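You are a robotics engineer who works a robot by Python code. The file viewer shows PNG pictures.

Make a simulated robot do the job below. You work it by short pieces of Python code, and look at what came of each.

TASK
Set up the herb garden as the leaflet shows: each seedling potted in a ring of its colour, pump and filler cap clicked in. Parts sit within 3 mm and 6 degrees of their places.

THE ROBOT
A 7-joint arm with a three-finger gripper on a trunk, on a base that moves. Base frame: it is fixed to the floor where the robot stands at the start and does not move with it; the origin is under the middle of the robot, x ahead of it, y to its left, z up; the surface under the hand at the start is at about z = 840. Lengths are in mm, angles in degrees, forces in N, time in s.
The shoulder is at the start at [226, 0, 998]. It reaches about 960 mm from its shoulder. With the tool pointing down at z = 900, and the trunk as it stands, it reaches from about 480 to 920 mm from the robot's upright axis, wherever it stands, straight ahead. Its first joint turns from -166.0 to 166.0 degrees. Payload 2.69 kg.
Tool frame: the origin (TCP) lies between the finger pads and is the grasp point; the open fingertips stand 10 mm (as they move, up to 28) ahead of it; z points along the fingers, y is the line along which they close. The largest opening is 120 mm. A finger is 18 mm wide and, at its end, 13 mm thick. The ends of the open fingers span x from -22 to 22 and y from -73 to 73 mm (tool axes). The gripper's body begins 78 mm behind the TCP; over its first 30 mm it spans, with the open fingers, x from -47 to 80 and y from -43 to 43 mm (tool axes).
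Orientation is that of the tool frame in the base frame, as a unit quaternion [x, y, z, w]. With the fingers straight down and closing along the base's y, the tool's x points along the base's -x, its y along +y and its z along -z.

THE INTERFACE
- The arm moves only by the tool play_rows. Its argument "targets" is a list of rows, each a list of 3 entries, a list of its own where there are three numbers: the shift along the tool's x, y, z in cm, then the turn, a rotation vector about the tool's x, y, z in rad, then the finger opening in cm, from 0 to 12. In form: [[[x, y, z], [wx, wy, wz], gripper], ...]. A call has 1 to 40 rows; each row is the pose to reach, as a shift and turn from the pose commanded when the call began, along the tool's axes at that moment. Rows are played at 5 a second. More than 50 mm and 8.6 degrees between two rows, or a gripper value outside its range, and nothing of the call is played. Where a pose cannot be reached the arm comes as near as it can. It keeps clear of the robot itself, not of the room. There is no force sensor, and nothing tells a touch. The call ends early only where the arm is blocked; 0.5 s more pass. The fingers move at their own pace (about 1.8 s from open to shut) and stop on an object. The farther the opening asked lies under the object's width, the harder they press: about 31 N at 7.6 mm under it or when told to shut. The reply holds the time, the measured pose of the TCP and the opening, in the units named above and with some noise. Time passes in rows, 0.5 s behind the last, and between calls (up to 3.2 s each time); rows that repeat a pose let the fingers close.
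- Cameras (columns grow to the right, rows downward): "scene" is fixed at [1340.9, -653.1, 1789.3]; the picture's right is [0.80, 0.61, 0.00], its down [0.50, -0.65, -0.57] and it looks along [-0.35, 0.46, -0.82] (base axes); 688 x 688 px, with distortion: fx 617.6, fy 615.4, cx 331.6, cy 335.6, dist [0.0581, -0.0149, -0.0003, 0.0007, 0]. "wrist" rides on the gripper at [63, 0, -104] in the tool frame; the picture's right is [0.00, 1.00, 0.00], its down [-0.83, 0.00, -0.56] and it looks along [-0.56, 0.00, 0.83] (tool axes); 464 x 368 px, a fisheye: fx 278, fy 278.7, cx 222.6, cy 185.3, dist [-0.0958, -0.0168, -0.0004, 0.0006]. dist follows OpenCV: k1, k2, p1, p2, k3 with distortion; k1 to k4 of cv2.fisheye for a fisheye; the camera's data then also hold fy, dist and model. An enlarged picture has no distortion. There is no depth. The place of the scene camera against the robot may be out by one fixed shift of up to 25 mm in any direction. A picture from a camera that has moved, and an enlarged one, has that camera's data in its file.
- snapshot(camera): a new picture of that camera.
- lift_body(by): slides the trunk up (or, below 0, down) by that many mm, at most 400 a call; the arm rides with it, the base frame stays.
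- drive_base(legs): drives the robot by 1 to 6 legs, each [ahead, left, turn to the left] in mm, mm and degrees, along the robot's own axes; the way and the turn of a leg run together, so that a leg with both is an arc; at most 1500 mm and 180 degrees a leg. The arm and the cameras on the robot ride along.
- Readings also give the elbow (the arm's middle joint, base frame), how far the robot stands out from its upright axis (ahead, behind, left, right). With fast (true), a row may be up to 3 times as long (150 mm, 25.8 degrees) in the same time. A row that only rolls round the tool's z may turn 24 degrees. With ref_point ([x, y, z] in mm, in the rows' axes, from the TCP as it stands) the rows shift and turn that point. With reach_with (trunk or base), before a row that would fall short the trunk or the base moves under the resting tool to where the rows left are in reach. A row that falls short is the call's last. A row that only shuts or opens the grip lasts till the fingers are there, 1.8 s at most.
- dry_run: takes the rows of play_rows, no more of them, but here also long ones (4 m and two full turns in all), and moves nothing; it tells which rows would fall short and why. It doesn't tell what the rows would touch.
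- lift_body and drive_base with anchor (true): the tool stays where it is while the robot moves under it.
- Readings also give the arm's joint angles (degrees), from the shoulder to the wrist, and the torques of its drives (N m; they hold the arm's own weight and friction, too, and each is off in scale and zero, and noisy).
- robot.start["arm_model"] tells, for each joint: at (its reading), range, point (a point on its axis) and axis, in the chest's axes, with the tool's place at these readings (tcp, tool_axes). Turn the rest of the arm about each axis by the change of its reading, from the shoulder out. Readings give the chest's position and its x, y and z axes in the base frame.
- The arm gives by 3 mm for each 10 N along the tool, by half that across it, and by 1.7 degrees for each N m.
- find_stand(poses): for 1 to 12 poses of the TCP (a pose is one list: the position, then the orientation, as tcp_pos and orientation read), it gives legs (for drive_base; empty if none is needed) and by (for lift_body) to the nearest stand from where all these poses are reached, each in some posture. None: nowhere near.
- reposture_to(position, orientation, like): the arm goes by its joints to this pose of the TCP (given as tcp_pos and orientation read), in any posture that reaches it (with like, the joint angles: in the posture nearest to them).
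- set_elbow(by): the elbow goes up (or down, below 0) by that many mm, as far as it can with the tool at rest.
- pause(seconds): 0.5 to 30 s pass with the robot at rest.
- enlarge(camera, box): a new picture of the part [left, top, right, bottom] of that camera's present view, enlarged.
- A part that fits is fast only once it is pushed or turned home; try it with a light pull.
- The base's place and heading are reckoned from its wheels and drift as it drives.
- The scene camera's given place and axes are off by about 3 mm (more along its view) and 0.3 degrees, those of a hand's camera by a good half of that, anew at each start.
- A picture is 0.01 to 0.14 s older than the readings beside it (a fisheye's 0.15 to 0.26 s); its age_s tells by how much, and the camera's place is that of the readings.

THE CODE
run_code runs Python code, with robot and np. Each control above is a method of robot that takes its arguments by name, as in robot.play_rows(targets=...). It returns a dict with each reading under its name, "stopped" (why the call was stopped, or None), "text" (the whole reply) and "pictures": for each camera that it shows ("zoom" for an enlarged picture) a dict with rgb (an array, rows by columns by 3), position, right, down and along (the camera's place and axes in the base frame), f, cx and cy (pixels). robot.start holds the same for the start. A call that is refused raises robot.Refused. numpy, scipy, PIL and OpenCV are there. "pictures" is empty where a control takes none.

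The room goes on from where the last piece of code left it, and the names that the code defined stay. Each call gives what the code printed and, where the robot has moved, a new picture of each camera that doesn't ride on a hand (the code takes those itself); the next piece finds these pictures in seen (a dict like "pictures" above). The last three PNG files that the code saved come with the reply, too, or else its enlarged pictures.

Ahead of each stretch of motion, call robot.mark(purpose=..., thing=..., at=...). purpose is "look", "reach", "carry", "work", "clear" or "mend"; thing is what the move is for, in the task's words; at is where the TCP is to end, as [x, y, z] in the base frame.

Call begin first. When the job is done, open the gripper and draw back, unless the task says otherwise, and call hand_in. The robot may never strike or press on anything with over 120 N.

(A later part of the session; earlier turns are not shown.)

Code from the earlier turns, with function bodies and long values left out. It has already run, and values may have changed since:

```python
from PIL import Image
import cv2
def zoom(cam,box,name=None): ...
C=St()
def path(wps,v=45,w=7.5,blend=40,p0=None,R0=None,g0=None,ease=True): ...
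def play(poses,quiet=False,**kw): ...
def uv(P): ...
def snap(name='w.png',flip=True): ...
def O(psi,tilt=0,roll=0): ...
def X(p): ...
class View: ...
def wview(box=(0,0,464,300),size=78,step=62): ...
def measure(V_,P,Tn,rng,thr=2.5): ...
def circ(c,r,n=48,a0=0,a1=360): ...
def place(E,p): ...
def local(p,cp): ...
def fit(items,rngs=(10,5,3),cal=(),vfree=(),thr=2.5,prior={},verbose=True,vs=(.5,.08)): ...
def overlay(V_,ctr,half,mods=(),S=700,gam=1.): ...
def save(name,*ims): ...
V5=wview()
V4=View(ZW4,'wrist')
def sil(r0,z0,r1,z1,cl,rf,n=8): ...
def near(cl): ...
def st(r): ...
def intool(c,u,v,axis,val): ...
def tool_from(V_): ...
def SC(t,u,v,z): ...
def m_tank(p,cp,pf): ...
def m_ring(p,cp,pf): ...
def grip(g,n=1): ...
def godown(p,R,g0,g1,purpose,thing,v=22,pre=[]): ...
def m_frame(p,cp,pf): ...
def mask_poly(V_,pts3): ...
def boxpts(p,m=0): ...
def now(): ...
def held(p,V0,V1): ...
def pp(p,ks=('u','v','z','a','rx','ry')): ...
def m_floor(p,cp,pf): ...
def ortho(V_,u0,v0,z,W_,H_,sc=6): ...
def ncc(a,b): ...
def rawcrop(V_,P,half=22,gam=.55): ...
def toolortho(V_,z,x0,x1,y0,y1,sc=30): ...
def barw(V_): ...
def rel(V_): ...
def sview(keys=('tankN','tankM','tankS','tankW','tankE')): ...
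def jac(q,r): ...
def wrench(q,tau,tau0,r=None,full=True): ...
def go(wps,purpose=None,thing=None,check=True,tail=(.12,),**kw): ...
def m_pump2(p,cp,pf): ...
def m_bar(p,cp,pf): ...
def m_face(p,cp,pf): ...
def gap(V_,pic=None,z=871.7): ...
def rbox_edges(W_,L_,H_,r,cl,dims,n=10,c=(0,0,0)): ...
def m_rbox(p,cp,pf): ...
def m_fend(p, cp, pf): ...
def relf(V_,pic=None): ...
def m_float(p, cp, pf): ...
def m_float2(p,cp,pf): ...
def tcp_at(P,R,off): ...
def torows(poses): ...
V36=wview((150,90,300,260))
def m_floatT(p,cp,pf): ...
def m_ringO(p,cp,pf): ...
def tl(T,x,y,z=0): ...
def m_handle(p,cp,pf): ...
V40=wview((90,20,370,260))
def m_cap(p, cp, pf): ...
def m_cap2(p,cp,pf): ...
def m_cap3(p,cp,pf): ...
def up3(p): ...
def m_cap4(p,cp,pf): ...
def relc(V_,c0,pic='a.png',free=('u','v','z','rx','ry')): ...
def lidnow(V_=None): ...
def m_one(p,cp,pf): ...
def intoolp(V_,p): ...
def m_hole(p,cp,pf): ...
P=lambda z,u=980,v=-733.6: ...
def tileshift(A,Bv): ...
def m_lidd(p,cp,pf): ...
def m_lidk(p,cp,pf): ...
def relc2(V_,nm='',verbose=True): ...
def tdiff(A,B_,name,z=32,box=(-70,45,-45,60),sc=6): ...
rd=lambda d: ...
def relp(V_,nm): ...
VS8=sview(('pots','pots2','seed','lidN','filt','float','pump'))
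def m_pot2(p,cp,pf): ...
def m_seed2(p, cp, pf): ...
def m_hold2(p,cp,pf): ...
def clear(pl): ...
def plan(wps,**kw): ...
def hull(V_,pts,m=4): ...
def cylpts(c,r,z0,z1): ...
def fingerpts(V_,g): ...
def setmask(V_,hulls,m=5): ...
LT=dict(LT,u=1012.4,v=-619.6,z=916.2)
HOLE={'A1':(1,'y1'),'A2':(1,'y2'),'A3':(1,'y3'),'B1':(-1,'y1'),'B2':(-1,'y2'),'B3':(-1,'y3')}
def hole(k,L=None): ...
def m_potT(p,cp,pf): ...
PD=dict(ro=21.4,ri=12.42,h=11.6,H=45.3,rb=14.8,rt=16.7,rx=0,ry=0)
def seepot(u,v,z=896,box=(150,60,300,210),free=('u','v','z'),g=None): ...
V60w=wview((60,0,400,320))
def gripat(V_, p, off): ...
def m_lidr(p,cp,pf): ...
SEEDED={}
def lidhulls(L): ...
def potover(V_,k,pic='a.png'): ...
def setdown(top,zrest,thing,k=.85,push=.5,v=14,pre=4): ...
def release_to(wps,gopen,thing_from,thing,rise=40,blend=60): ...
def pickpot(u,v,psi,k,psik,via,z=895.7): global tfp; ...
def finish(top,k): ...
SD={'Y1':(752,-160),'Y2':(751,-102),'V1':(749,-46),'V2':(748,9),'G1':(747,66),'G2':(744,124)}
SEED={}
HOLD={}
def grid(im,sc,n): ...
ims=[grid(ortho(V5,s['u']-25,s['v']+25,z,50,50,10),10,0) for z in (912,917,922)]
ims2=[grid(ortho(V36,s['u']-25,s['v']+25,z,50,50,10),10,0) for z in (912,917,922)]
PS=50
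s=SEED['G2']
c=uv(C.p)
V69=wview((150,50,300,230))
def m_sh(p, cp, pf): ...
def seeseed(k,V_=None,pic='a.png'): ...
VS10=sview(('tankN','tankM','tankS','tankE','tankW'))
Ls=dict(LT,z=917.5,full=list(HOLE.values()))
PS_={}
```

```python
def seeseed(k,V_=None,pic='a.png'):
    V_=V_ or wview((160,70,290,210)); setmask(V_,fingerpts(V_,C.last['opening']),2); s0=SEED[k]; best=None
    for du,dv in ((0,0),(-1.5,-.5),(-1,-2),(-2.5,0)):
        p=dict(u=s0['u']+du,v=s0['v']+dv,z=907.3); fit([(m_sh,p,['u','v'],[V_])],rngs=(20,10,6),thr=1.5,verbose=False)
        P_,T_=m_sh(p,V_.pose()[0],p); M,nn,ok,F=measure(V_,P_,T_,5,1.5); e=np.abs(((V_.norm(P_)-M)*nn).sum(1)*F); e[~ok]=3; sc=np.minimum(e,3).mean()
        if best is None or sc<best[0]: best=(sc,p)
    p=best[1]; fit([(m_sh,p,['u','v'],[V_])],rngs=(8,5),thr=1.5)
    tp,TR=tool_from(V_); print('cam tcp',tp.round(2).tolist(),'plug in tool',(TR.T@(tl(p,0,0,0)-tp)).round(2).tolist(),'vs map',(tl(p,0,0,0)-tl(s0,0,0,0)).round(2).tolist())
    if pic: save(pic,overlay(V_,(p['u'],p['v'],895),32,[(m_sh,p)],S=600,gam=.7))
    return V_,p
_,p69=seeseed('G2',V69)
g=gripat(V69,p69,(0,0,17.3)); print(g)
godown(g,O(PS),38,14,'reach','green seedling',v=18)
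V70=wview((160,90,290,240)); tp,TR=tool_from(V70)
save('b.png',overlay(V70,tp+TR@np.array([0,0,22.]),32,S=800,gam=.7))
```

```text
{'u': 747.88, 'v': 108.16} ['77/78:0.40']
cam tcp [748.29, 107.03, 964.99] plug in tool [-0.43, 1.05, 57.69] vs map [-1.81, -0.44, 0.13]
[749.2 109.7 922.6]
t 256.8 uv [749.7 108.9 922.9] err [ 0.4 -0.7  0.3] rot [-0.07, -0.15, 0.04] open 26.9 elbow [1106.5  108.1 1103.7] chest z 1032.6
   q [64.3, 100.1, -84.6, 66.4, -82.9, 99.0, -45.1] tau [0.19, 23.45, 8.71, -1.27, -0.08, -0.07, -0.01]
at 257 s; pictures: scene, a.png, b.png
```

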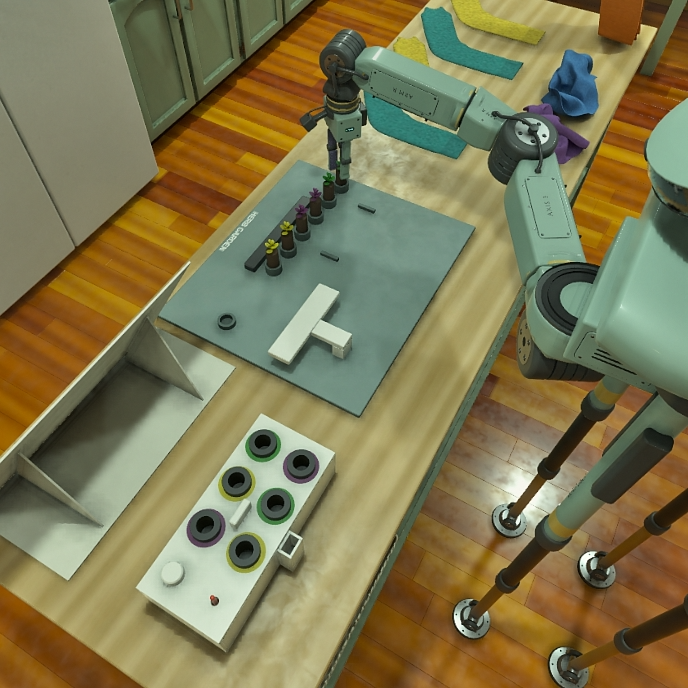

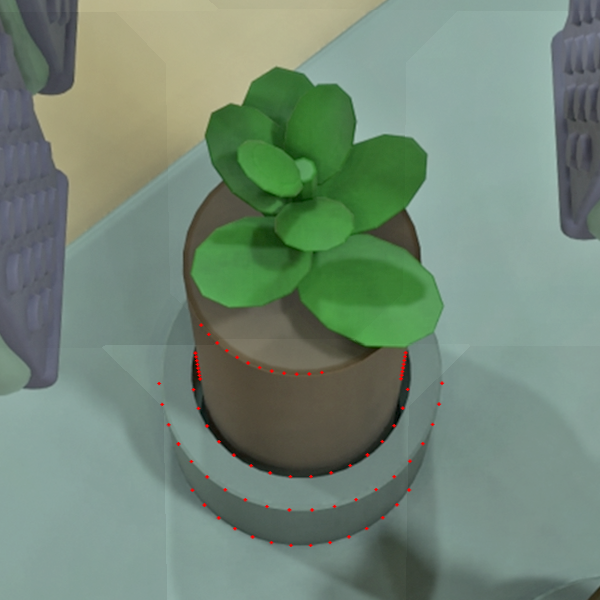

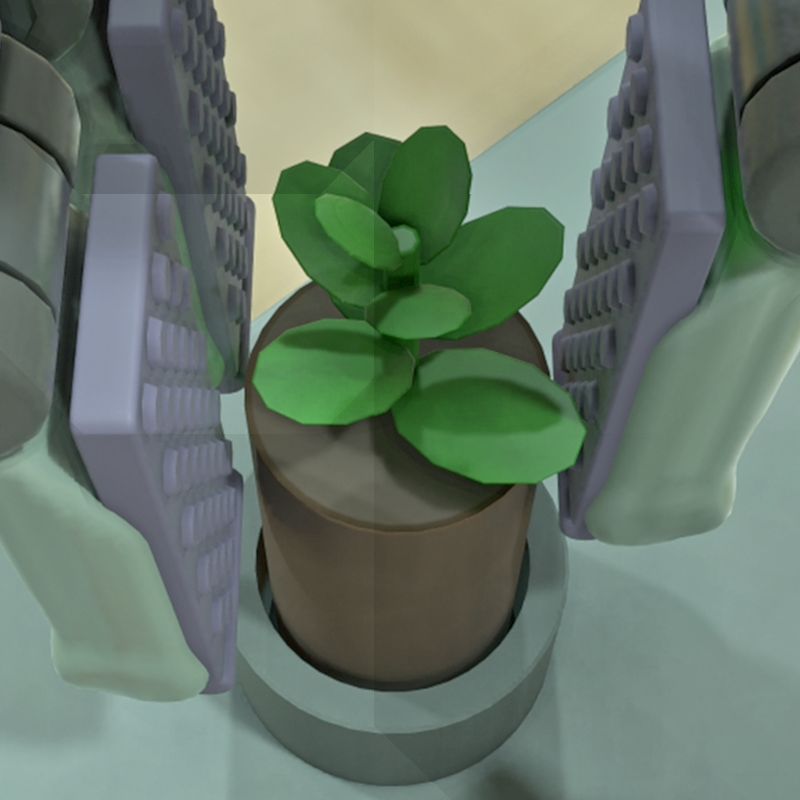

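```python
c=uv(C.p)
go([((c[0],c[1],c[2]+15),C.R,14,8)],'carry','green seedling',tail=(.3,))
V71=wview((160,90,290,240)); tp,TR=tool_from(V71)
i1=overlay(V71,tp+TR@np.array([0,0,22.]),32,S=800,gam=.7)
z=zoom('scene',(305,120,385,200))
save('b.png',i1,cv2.resize(z['rgb'],(800,800)))
```

```text
t 257.8 uv [749.1 108.3 939.5] err [-0.2 -1.4  1.9] rot [-0.07, -0.15, 0.04] open 26.9 elbow [1104.9  105.4 1107.5] chest z 1032.6
   q [63.9, 101.3, -84.0, 65.3, -82.2, 100.1, -45.5] tau [0.43, 23.54, 8.65, -1.49, -0.06, 0.01, -0.02]
at 258 s; pictures: scene, b.png
```

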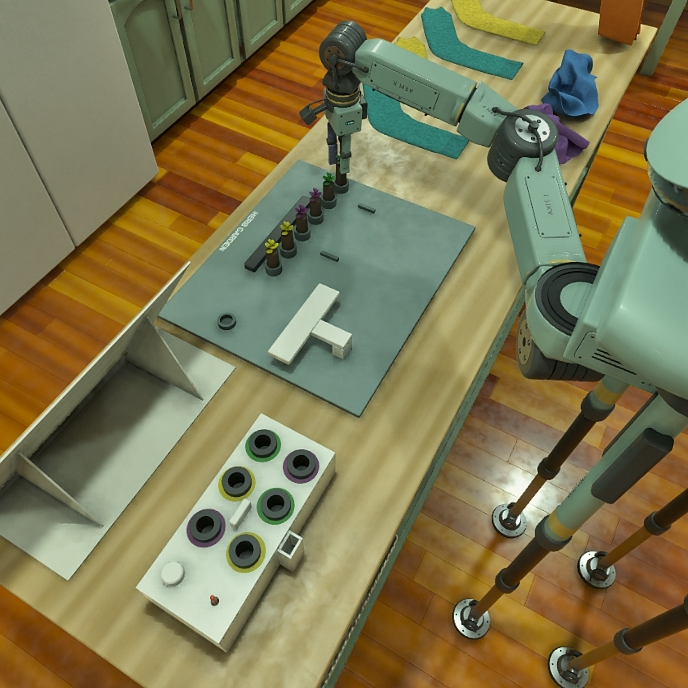

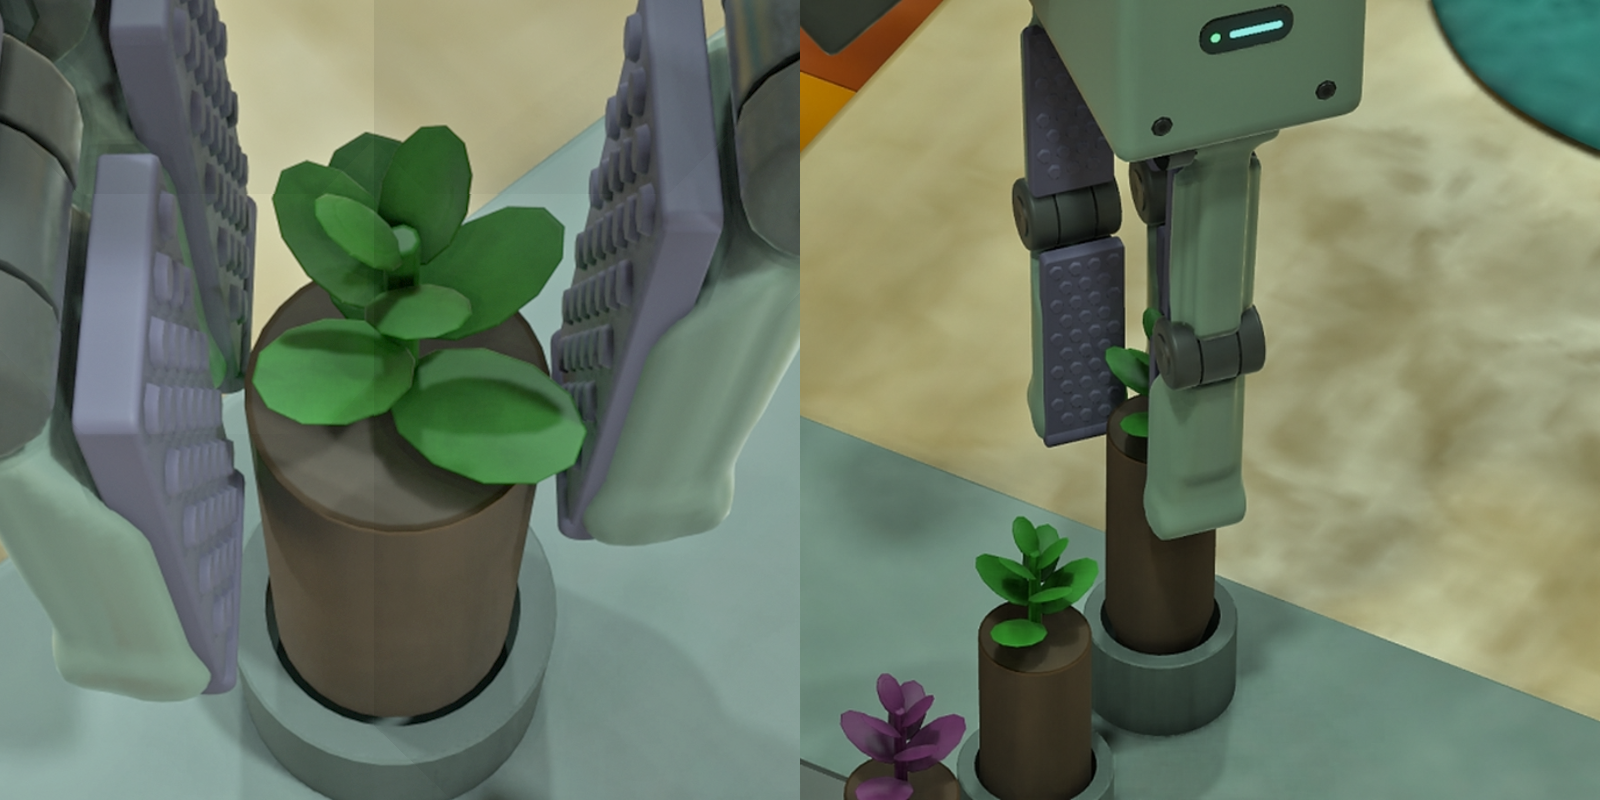

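```python
def potat(k): return hole(k)+tl(PS_[k],0,0,0)-hole(k,Ls)
h=potat('A1'); c=uv(C.p)
wp=[((c[0],c[1],1000),O(PS),14,25),((c[0]+90,c[1]-90,1040),O(PS),14),((h[0],h[1]+120,1040),O(PS),14),((h[0],h[1]+.6,1036),O(PS),14),((h[0],h[1]+.6,1008),O(PS),14,16)]
print(clear(path([(X(w[0]),)+tuple(w[1:]) for w in wp],blend=50)))
go(wp,'carry','green seedling',blend=50); tfp=C.last['joint torques']
V72=wview((150,50,300,240)); tp,TR=tool_from(V72); print(tp)
i1=overlay(V72,tp+TR@np.array([0,0,50.]),36,[(m_potT,dict(PD,u=h[0],v=h[1],z=h[2]))],S=900,gam=.6)
z=zoom('scene',(225,395,305,475))
save('b.png',i1,cv2.resize(z['rgb'],(900,900)))
```

```text
84
t 262.5 uv [ 977.  -516.3 1007.8] err [ 0.7 -1.9 -0.2] rot [-0.07, -0.15, 0.04] open 26.9 elbow [ 968.5 -161.2 1175. ] chest z 1032.6
   q [13.3, 112.1, -75.4, 102.6, -64.9, 98.4, 45.9] tau [0.55, 15.78, 9.27, -4.09, -0.05, 0.05, -0.03]
[ 975.6 -515.8 1008.2]
at 262 s; pictures: scene, b.png
```

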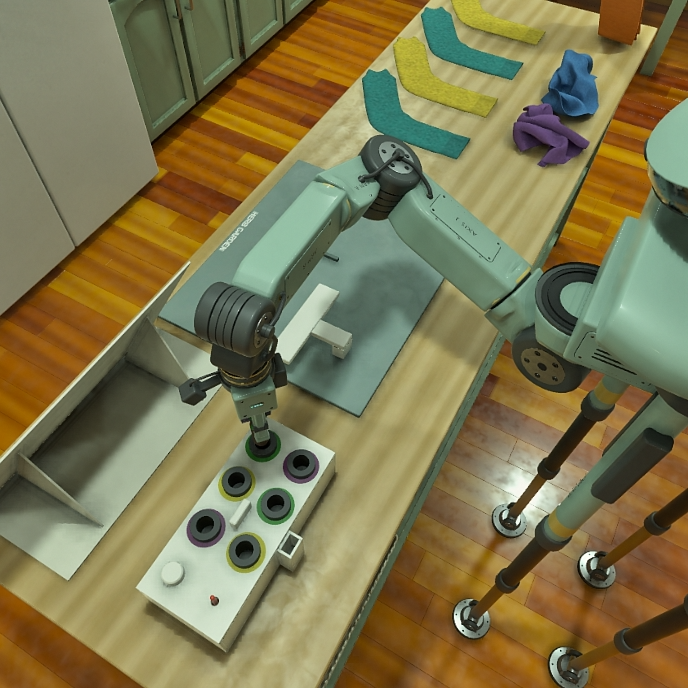

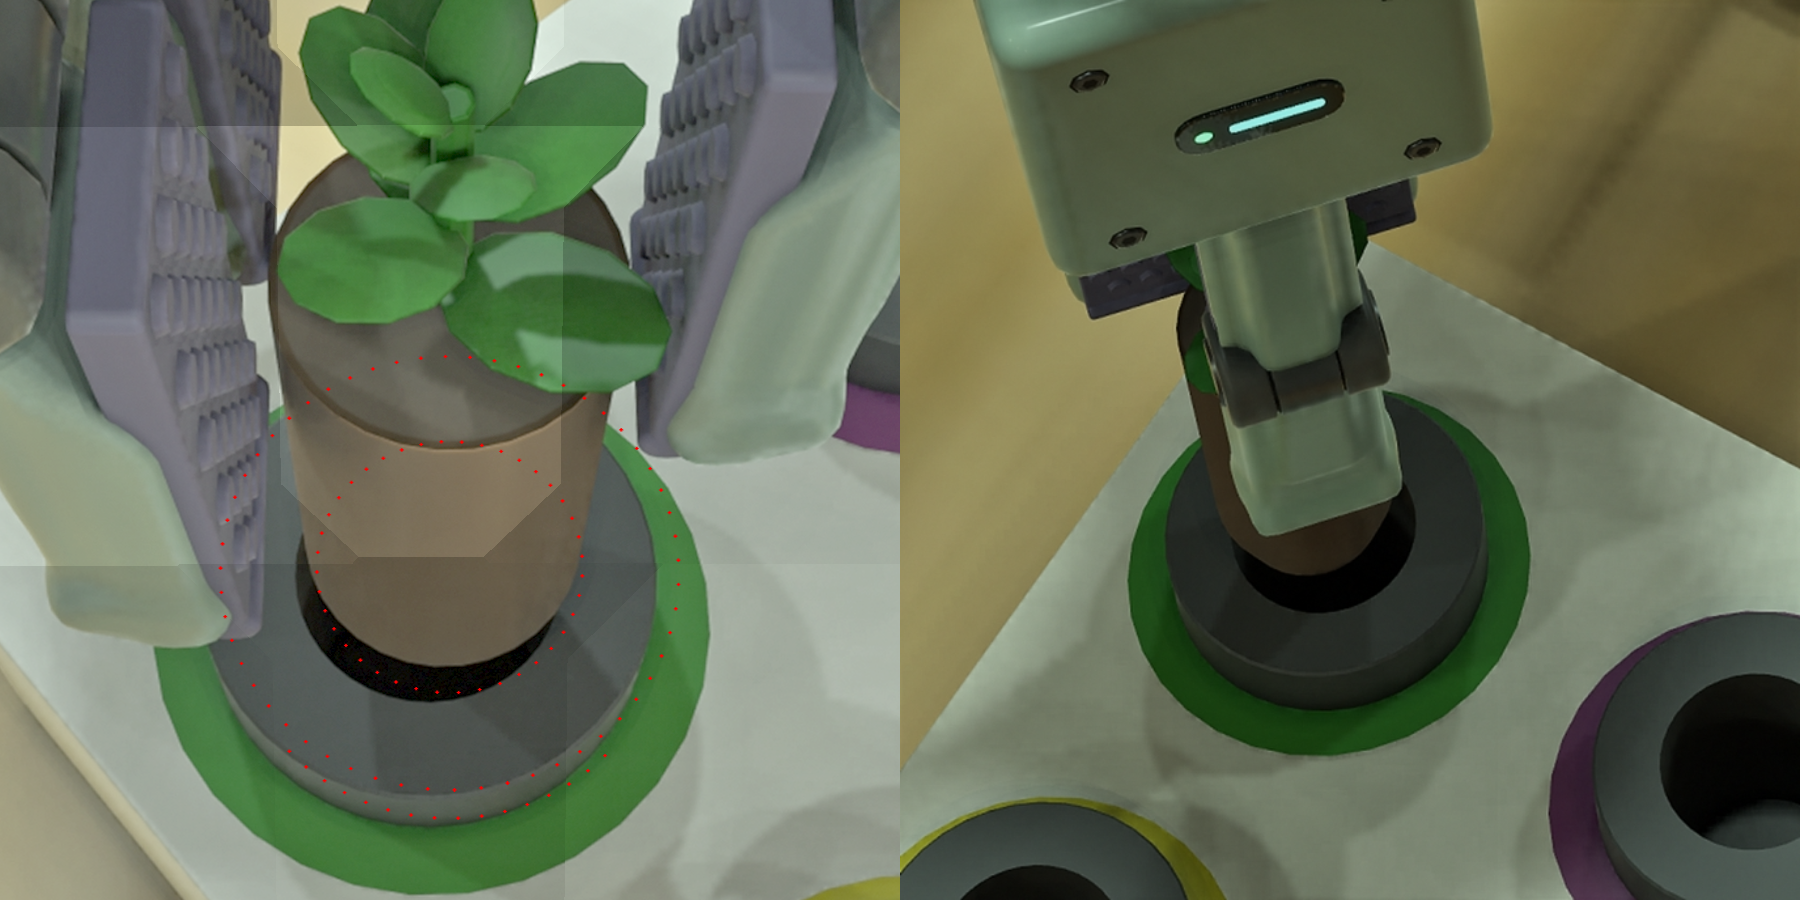

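```python
def m_plug(p,cp,pf):   # z: top of the plug
    cl=local(pf,cp);a=near(cl)
    E=[circ((0,0,-.6),12,14,a-60,a+12),circ((0,0,-p['Ls']),p['rs'],24,a-65,a+65)]+sil(12,-16,12,-p['Ls']+3,cl,12,14)
    return place(E,p)
def m_plugS(p,cp,pf):
    cl=local(pf,cp);a=near(cl)
    E=[circ((0,0,-p['Ls']),p['rs'],36,a-75,a+75)]+sil(12,-8,12,-p['Ls']+3,cl,12,14)
    return place(E,p)
def m_potR(p,cp,pf):
    cl=local(pf,cp);a=near(cl)
    return place([circ((0,0,0),p['ro'],56),circ((0,0,0),p['ri'],56),circ((0,0,-p['h']),p['ro'],16,a-45,a+45)],p)
tp,TR=tool_from(V72); fh=fingerpts(V72,26.9)
c=tp+TR@np.array([0,0,17.]); q=dict(u=c[0],v=c[1],z=c[2],rx=0,ry=0,Ls=50,rs=12)
setmask(V72,fh,1)
fit([(m_plug,q,['u','v','Ls'],[V72])],rngs=(25,14,8,5),thr=1.)
fit([(m_plug,q,['u','v','z','rx','ry','Ls','rs'],[V72])],rngs=(6,4,3),thr=1.)
print('in tool',(TR.T@(tl(q,0,0,0)-tp)).round(2).tolist(),(TR.T@(tl(q,0,0,-q['Ls'])-tp)).round(2).tolist())
save('a.png',overlay(V72,tp+TR@np.array([0,0,50.]),30,[(m_plug,q)],S=800,gam=.6))
VS11=View([zoom('scene',(205,385,320,500))],'scene')
save('b.png',overlay(VS11,(h[0],h[1],935),32,[(m_plugS,dict(q,u=q['u']+.7))],S=800,gam=.5))
lf=np.array(Image.open('leaflet.jpg'))[565:660,1570:1660]; Image.fromarray(lf).resize((540,570),Image.LANCZOS).save('c.png')
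```

```text
{'u': 974.58, 'v': -516.22, 'Ls': 48.81} ['65/66:0.47']
{'u': 974.83, 'v': -516.27, 'z': 990.58, 'rx': 0.39, 'ry': 0.2, 'Ls': 49.2, 'rs': 11.99} ['65/66:0.12']
in tool [0.9, 0.27, 17.58] [0.95, 0.61, 66.77]
at 262 s; pictures: a.png, b.png, c.png
```

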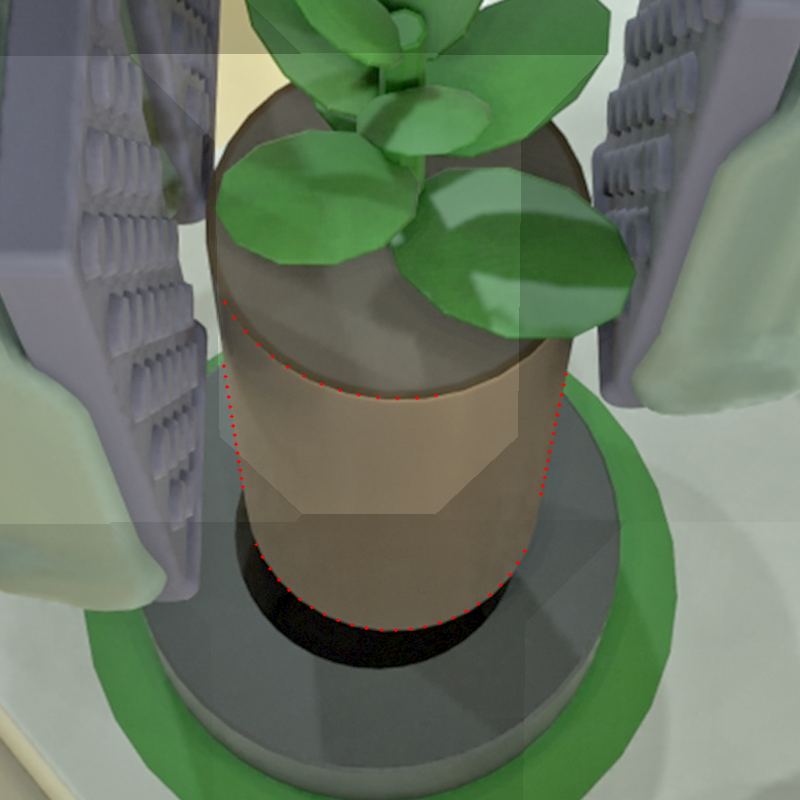

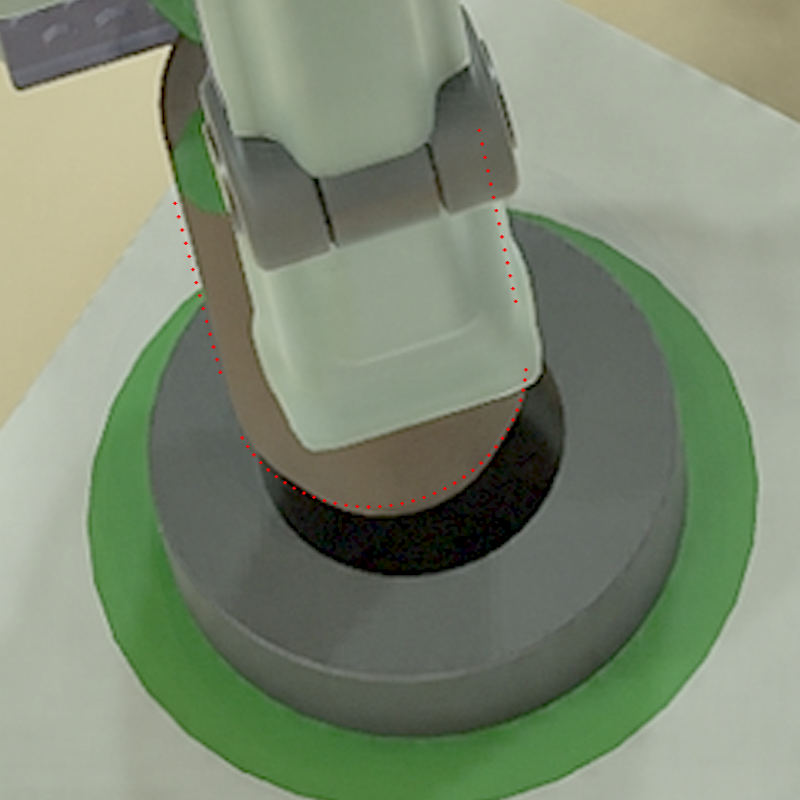

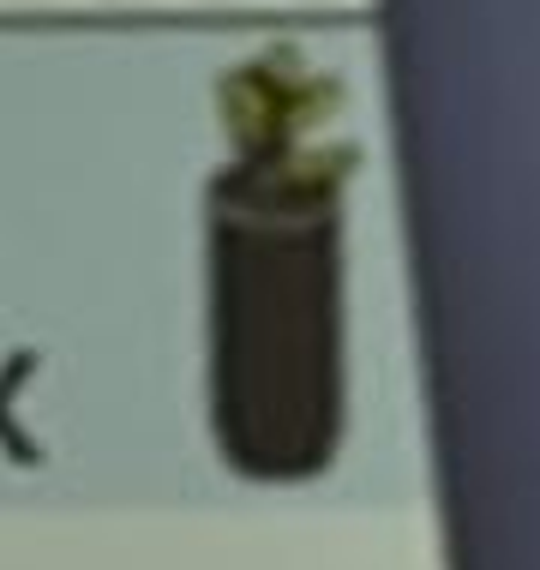

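```python
def m_potL(p,cp,pf):
    cl=local(pf,cp);a=near(cl)
    return place([circ((0,0,0),21.4,64),circ((0,0,0),12.42,64),circ((0,0,-11.8),21.4,16,a-45,a+45)],p)
def plugover(V_,k,pic='a.png',q0=None):
    tp,TR=tool_from(V_); fh=fingerpts(V_,V_.read['opening']); setmask(V_,fh,1)
    c=tp+TR@np.array([.5,0,17.5]); q=q0 or dict(u=c[0],v=c[1],z=c[2],rx=0,ry=0,Ls=49.2,rs=12)
    fit([(m_plug,q,['u','v','rx','ry'],[V_])],rngs=(25,14,8,5),thr=1.,verbose=False); fit([(m_plug,q,['u','v','z','rx','ry'],[V_])],rngs=(6,4,3),thr=1.)
    ph=[[tl(q,12.3*np.cos(t),12.3*np.sin(t),z) for t in np.radians(np.arange(0,360,15)) for z in (0,-50)],cylpts((q['u'],q['v']),16,q['z']+3,q['z']+22)]
    h=potat(k); p=dict(u=h[0],v=h[1],z=h[2]); setmask(V_,fh+ph,3)
    fit([(m_potL,p,['u','v'],[V_])],rngs=(30,15,8),thr=1.,verbose=False)
    L=dict(LT,full=list(HOLE.values())); L['u']+=p['u']-h[0]; L['v']+=p['v']-h[1]; m0=V_.mask
    setmask(V_,fh+ph+lidhulls(L),4); fit([(m_lidr,L,['u','v','z'],[V_])],rngs=(15,8,5,3)); V_.mask=m0
    p2=dict(p); fit([(m_potL,p2,['u','v','z'],[V_])],rngs=(8,5,3),thr=1.)
    p['z']=(p2['z']+L['z']+12)/2; fit([(m_potL,p,['u','v'],[V_])],rngs=(8,5,3),thr=1.)
    d=tl(q,0,0,-49.2)-tl(p,0,0,0)
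    print('shoulder over pot',d.round(2).tolist(),'in tool axes',(TR.T@d).round(2).tolist(),'plug in tool',(TR.T@(tl(q,0,0,0)-tp)).round(2).tolist(),'tcp-cmd',(tp-V_.cmd[0]).round(2).tolist())
    if pic: save(pic,overlay(V_,tp+TR@np.array([0,0,55.]),34,[(m_plug,q),(m_potL,p)],S=700,gam=.6))
    return d,q,p
d,q72,p72=plugover(V72,'A1')
```

```text
{'u': 974.83, 'v': -516.28, 'z': 990.61, 'rx': 0.41, 'ry': 0.19} ['65/66:0.12']
{'u': 1010.24, 'v': -618.72, 'z': 916.38} ['54/428:0.39']
{'u': 974.32, 'v': -514.17, 'z': 927.58} ['78/144:0.28']
{'u': 974.26, 'v': -514.24} ['78/144:0.30']
shoulder over pot [0.4, -1.7, 13.43] in tool axes [1.0, -1.39, -13.43] plug in tool [0.91, 0.27, 17.54] tcp-cmd [-0.76, -1.41, 0.16]
at 262 s; pictures: a.png
```

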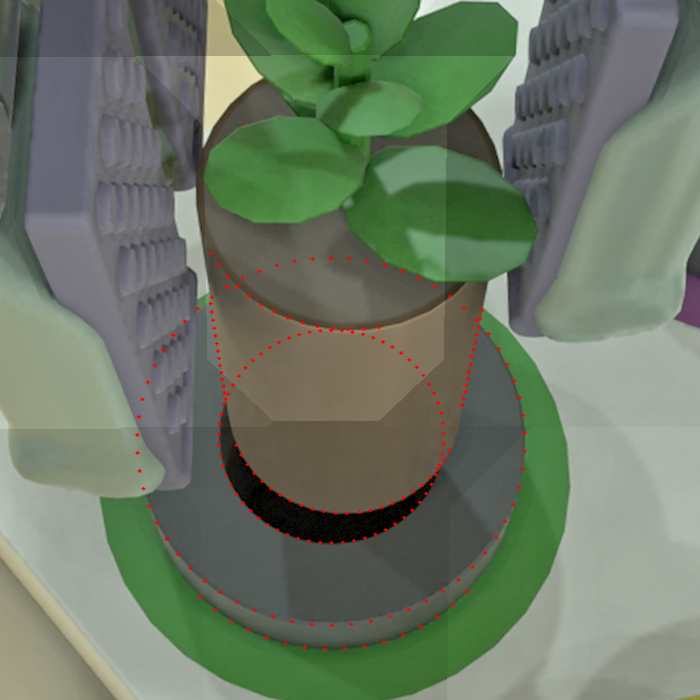

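```python
def enter(d,thing,k=.9,depth=4):
    c=uv(C.p); t=c-np.array([d[0]*k,d[1]*k,d[2]+depth])
    r=go([((t[0],t[1],c[2]-3),C.R,C.g,4),(t,C.R,C.g,6)],'carry',thing,blend=1,tail=(.3,))
    F=wrench(r['joint angles'],r['joint torques'],tfp); print(F); return F[1]
F=enter(d,'green seedling')
V73=wview((160,70,290,210)); tp,TR=tool_from(V73)
save('a.png',overlay(V73,tp+TR@np.array([0,0,45.]),34,[(m_plug,held(q72,V72,V73))],S=700,gam=.6))
```

```text
t 263.9 uv [ 976.3 -514.5  991.5] err [ 0.3 -1.7  0.9] rot [-0.13, -0.3, 0.04] open 26.9 elbow [ 968.1 -158.4 1170.1] chest z 1032.6
   q [13.8, 110.8, -76.8, 104.3, -66.2, 96.9, 46.3] tau [0.75, 15.8, 9.02, -3.55, -0.27, 0.08, -0.03]
('force by the hand', [-0.5, 0.1, -1.0], '6d', [0.99, 1.56, -1.42, -0.36, 0.46, -0.0])
at 264 s; pictures: scene, a.png
```

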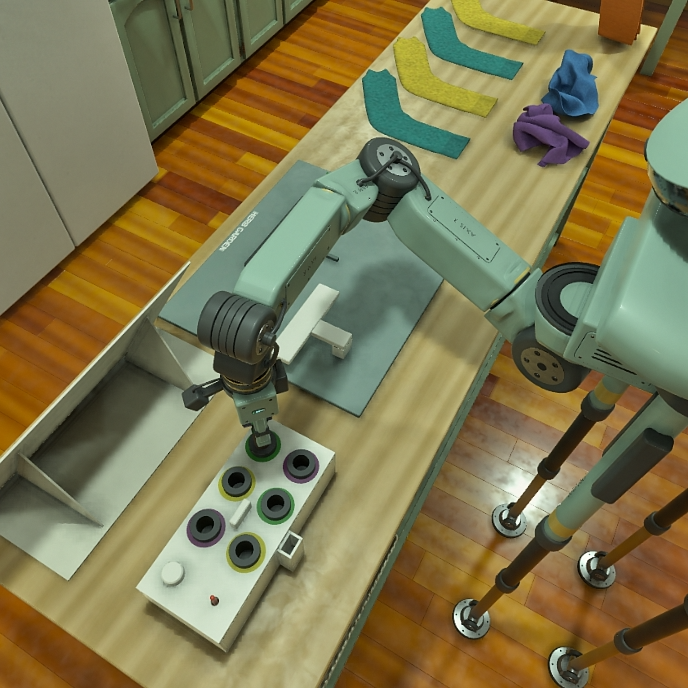

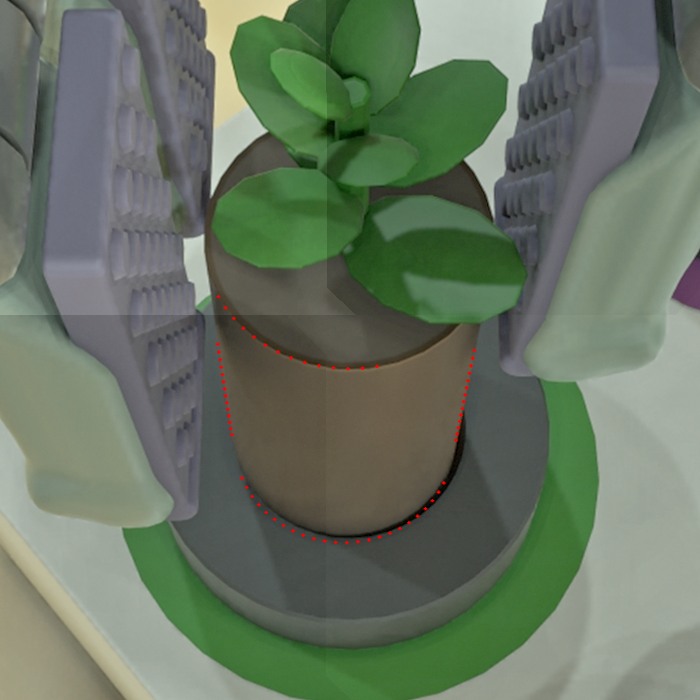

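```python
c=uv(C.p)
r=go([((c[0]+.3,c[1]-.3,958.8),C.R,C.g,12)],'carry','green seedling',tail=(.3,)); print(wrench(r['joint angles'],r['joint torques'],tfp))
V74=wview((150,70,300,240)); tp,TR=tool_from(V74)
def m_plugT(p,cp,pf):
    cl=local(pf,cp);a=near(cl); return place([circ((0,0,-.6),12,24,a-75,a+15)],p)
def seated(V_,k,q0,pic='a.png'):
    tp,TR=tool_from(V_); fh=fingerpts(V_,V_.read['opening']); q=dict(q0)
    ph=[[tl(q,12.3*np.cos(t),12.3*np.sin(t),z) for t in np.radians(np.arange(0,360,15)) for z in (0,-13)],cylpts((q['u'],q['v']),16,q['z']+3,q['z']+22)]
    setmask(V_,fh+ph,3); p=dict(u=q['u'],v=q['v'],z=q['z']-14)
    fit([(m_potL,p,['z'],[V_])],rngs=(30,15,8),thr=1.,verbose=False); fit([(m_potL,p,['u','v','z'],[V_])],rngs=(8,5,3),thr=1.)
    print('plug top over pot',(tl(q,0,0,0)-tl(p,0,0,0)).round(2).tolist())
    if pic: save(pic,overlay(V_,tp+TR@np.array([0,0,28.]),34,[(m_plugT,q),(m_potL,p)],S=700,gam=.6))
seated(V74,'A1',held(q72,V72,V74))
```

```text
t 265.2 uv [ 975.7 -513.8  959.9] err [-0.6 -0.6  1.1] rot [-0.07, -0.15, 0.04] open 26.9 elbow [ 963.2 -155.2 1158.1] chest z 1032.7
   q [14.0, 108.9, -79.4, 106.7, -68.7, 94.3, 47.1] tau [0.37, 15.57, 8.36, -2.96, -0.22, -0.15, -0.01]
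('force by the hand', [0.0, -0.7, -3.1], '6d', [2.21, 1.41, -3.58, -0.53, 0.68, -0.02])
{'u': 974.98, 'v': -515.09, 'z': 930.12} ['40/144:0.53']
plug top over pot [0.17, 0.62, 11.94]
at 265 s; pictures: scene, a.png
```

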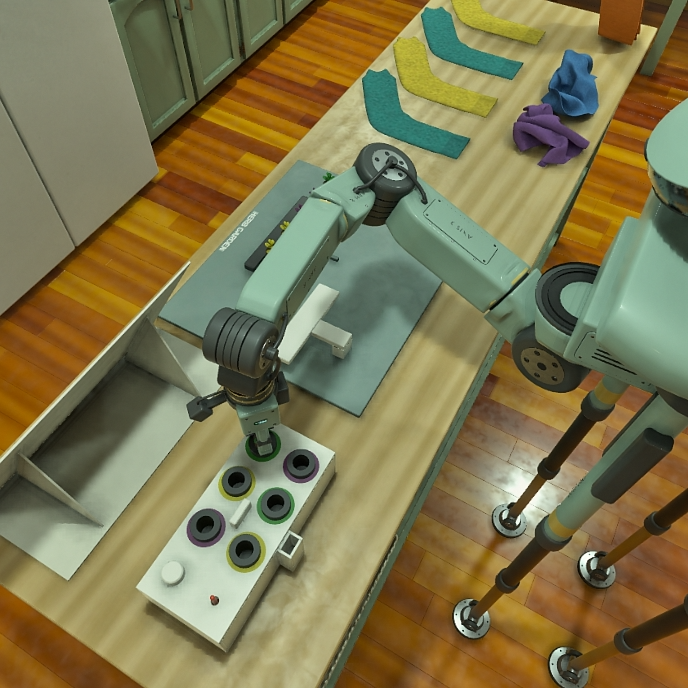

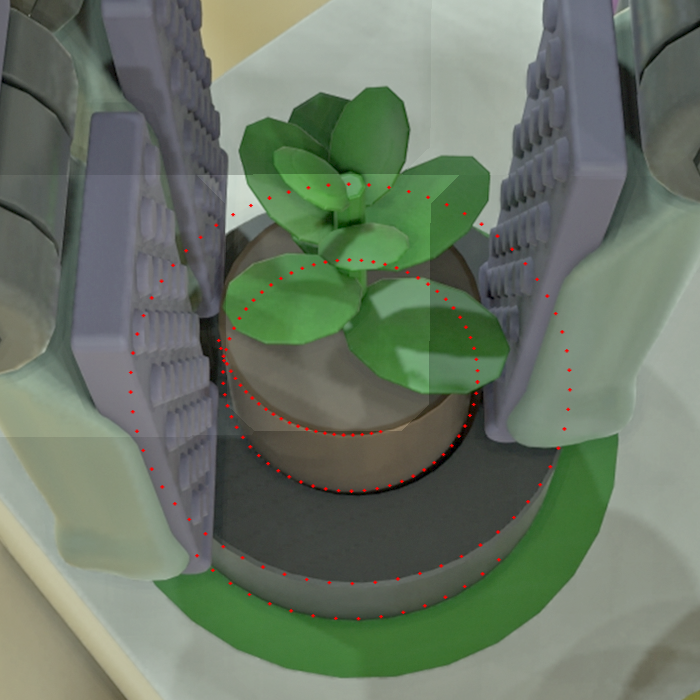

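```python
def nextseed(kprev,name_prev,ks,name,k,zt=1040,viaback=(),via=()):
    SEEDED[kprev]=1; s=SEED[ks]; u,v=s['u']-.5,s['v']+.5
    release_to(list(viaback)+[((u+25,v-25,1000),O(PS),38),((u,v,985),O(PS),38),((u,v,963),O(PS),38,20)],33,name_prev,name,rise=62,blend=50)
    V_,p=seeseed(ks); assert np.hypot(p['u']-u,p['v']-v)<4
    g=gripat(V_,p,(-.4,0,17.3)); godown(g,O(PS),38,14,'reach',name,v=18); assert 25.5<C.last['opening']<28.5
    h=potat(k)
    wp=[((g[0],g[1],1005),O(PS),14,25),((g[0]+80,g[1]-50,zt),O(PS),14)]+list(via)+[((h[0]-.3,h[1]+1.3,zt-2),O(PS),14),((h[0]-.3,h[1]+1.3,1008),O(PS),14,16)]
    cl=clear(path([(X(w[0]),)+tuple(w[1:]) for w in wp],blend=40)); print('clearance',cl); assert cl>25
    go(wp,'carry',name,blend=40)
    global tfp; tfp=C.last['joint torques']
    V_=wview((150,50,300,240)); return (V_,)+plugover(V_,k,'b.png')
V75,d,q75,p75=nextseed('A1','green seedling','G1','green seedling','B2',zt=1055,viaback=[((960,-330,1020),O(PS),38)],via=[((1000,-330,1058),O(PS),14)])
```

```text
clearance 72
t 270.4 uv [751.1  53.8 965.4] err [ 0.8 -0.5  2.4] rot [0.04, -0.11, 0.2] open 38.0 elbow [1101.1   95.9 1121. ] chest z 1032.9
   q [62.9, 103.4, -82.2, 71.4, -79.5, 101.6, -37.7] tau [0.32, 22.34, 9.01, -1.44, -0.19, -0.17, 0.04]
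{'u': 748.99, 'v': 52.59} ['76/78:0.44']
cam tcp [751.0, 54.26, 964.31] plug in tool [2.66, 0.53, 57.0] vs map [-1.77, -1.15, 0.23]
t 272.4 uv [745.8  51.2 924.3] err [-2.2 -1.   1. ] rot [0.04, -0.11, 0.2] open 27.5 elbow [1099.2  101.  1101.4] chest z 1032.9
   q [63.2, 100.5, -84.2, 73.6, -81.5, 98.5, -36.6] tau [0.33, 22.35, 9.4, -1.54, -0.09, -0.05, -0.03]
clearance 121
t 277.5 uv [1044.7 -583.7 1009. ] err [-1.5 -0.9  1. ] rot [-0.07, -0.15, 0.2] open 27.5 elbow [ 971.6 -234.  1177.1] chest z 1032.5
   q [0.5, 112.6, -76.6, 101.0, -65.0, 97.9, 56.8] tau [0.46, 16.11, 9.1, -3.6, -0.06, -0.08, -0.04]
{'u': 1047.76, 'v': -580.91, 'z': 989.39, 'rx': -0.34, 'ry': -0.32} ['66/66:0.19']
{'u': 1010.54, 'v': -619.1, 'z': 915.11} ['62/428:0.32']
{'u': 1044.8, 'v': -583.67, 'z': 926.54} ['89/144:0.35']
{'u': 1044.74, 'v': -583.73} ['89/144:0.31']
shoulder over pot [3.29, 2.53, 13.37] in tool axes [-4.05, -0.93, -13.36] plug in tool [-3.94, -0.16, 18.53] tcp-cmd [-1.06, -0.99, -0.08]
at 278 s; pictures: scene, a.png, b.png
```

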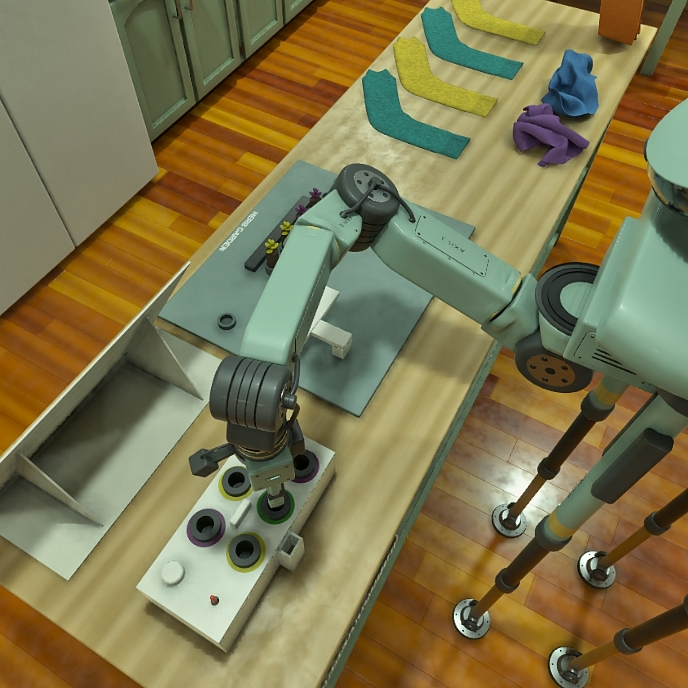

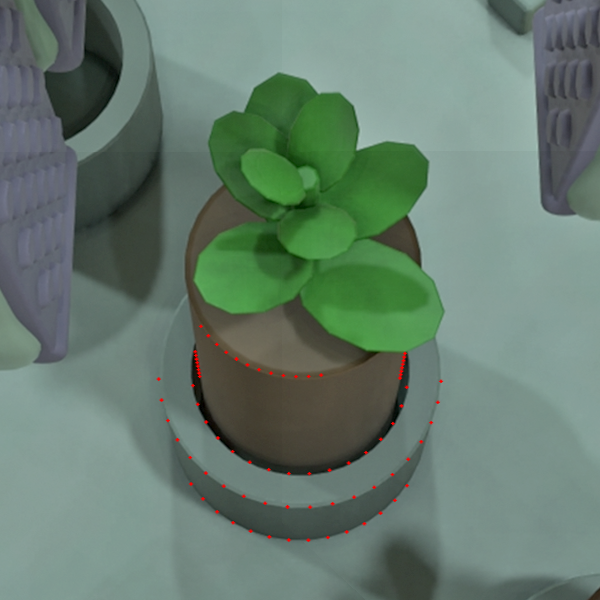

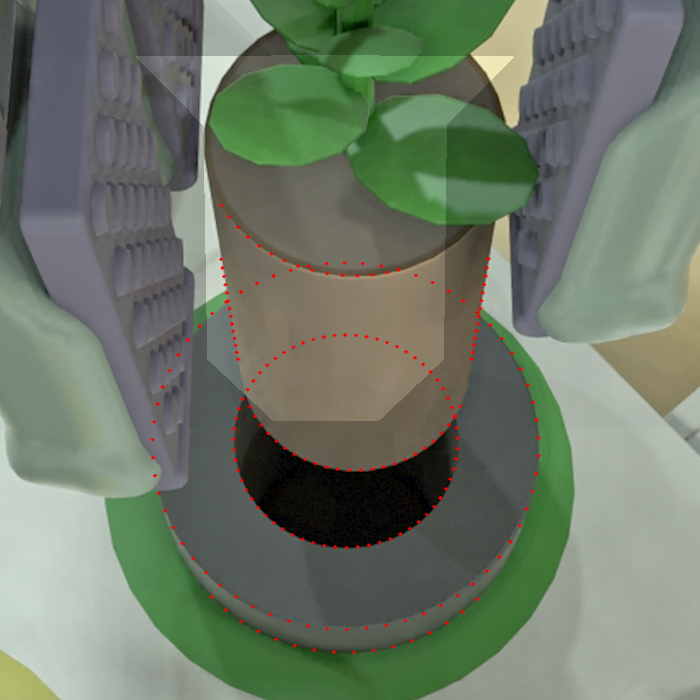

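```python
c=uv(C.p)
go([((c[0]-d[0]*.9,c[1]-d[1]*.9,c[2]-3),C.R,C.g,3)],'carry','green seedling',tail=(.3,))
V76=wview((150,50,300,240)); d,q76,p76=plugover(V76,'B2','b.png',held(q75,V75,V76))
```

```text
t 278.5 uv [1043.9 -586.  1004.9] err [ 0.7 -0.8 -0.1] rot [-0.02, -0.26, 0.2] open 27.5 elbow [ 972.9 -238.1 1178.2] chest z 1032.5
   q [0.1, 112.4, -77.1, 100.4, -65.3, 97.7, 56.4] tau [0.02, 17.11, 8.7, -4.12, -0.15, 0.07, -0.04]
{'u': 1045.83, 'v': -583.99, 'z': 986.04, 'rx': -0.25, 'ry': -0.4} ['66/66:0.18']
{'u': 1012.05, 'v': -621.15, 'z': 915.5} ['61/428:0.23']
{'u': 1046.24, 'v': -585.78, 'z': 927.11} ['78/144:0.25']
{'u': 1046.2, 'v': -585.82} ['78/144:0.26']
shoulder over pot [-0.03, 1.61, 9.53] in tool axes [-1.25, 1.04, -9.53] plug in tool [-3.89, -0.16, 18.4] tcp-cmd [-0.01, -1.78, -0.57]
at 279 s; pictures: scene, b.png
```

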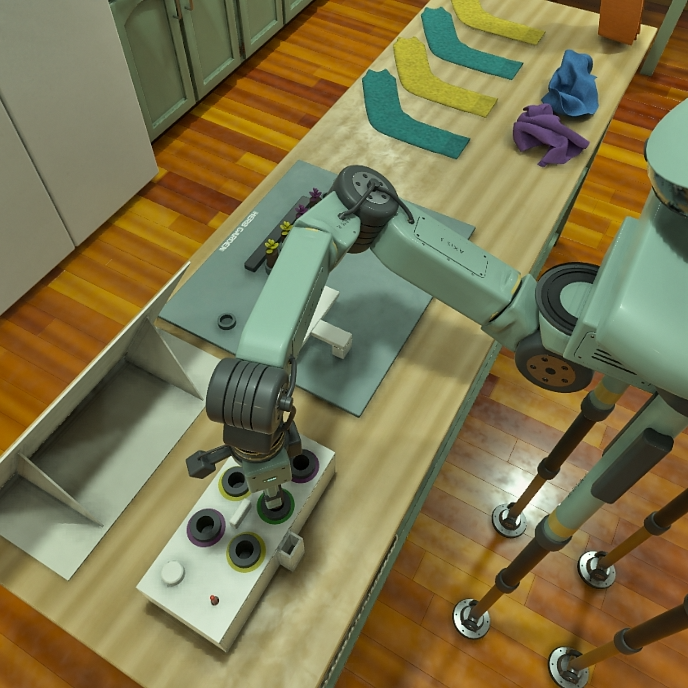

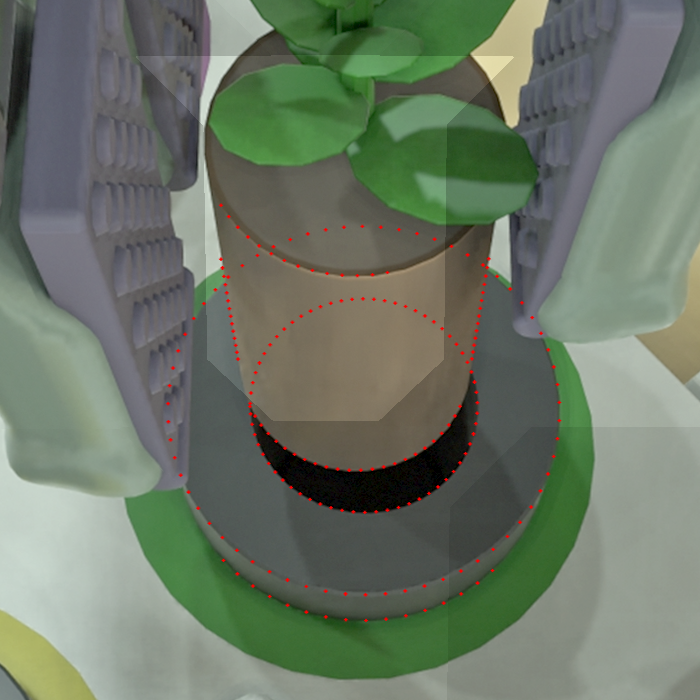

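```python
def seat(q,V0,thing,k):
    c=uv(C.p); zt=959+(tool_from(V0)[1].T@(tl(q,0,0,0)-tool_from(V0)[0]))[2]-17.5
    r=go([((c[0],c[1],zt),C.R,C.g,12)],'carry',thing,tail=(.3,)); F=wrench(r['joint angles'],r['joint torques'],tfp); print(F)
    V_=wview((150,70,300,240)); seated(V_,k,held(q,V0,V_),'c.png'); assert F[1][2]>-7
F=enter(np.array([0,.7,d[2]]),'green seedling')
if F[2]>-3: seat(q76,V76,'green seedling','B2')
```

```text
t 279.8 uv [1042.6 -586.3  993.6] err [-0.6 -0.5  2.1] rot [0.04, -0.11, 0.2] open 27.5 elbow [ 973.  -236.6 1172. ] chest z 1032.5
   q [0.3, 111.6, -78.1, 101.5, -66.3, 96.6, 56.8] tau [0.28, 16.13, 9.02, -3.62, -0.11, -0.1, 0.0]
('force by the hand', [-0.1, -0.2, -0.2], '6d', [0.1, -0.7, -0.13, 0.13, 0.06, -0.04])
t 281.1 uv [1042.8 -586.6  960.8] err [-0.4 -0.9  0.9] rot [0.04, -0.11, 0.04] open 27.5 elbow [ 962.5 -235.3 1162.8] chest z 1032.6
   q [0.5, 109.6, -80.7, 104.0, -68.7, 93.8, 57.6] tau [0.1, 15.66, 8.16, -2.81, -0.16, -0.08, 0.0]
('force by the hand', [0.1, -0.1, -2.8], '6d', [1.25, 0.33, -3.0, -0.1, 0.39, -0.04])
{'u': 1045.95, 'v': -584.54, 'z': 929.59} ['42/144:0.68']
plug top over pot [0.2, 0.6, 12.27]
at 281 s; pictures: scene, c.png
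```

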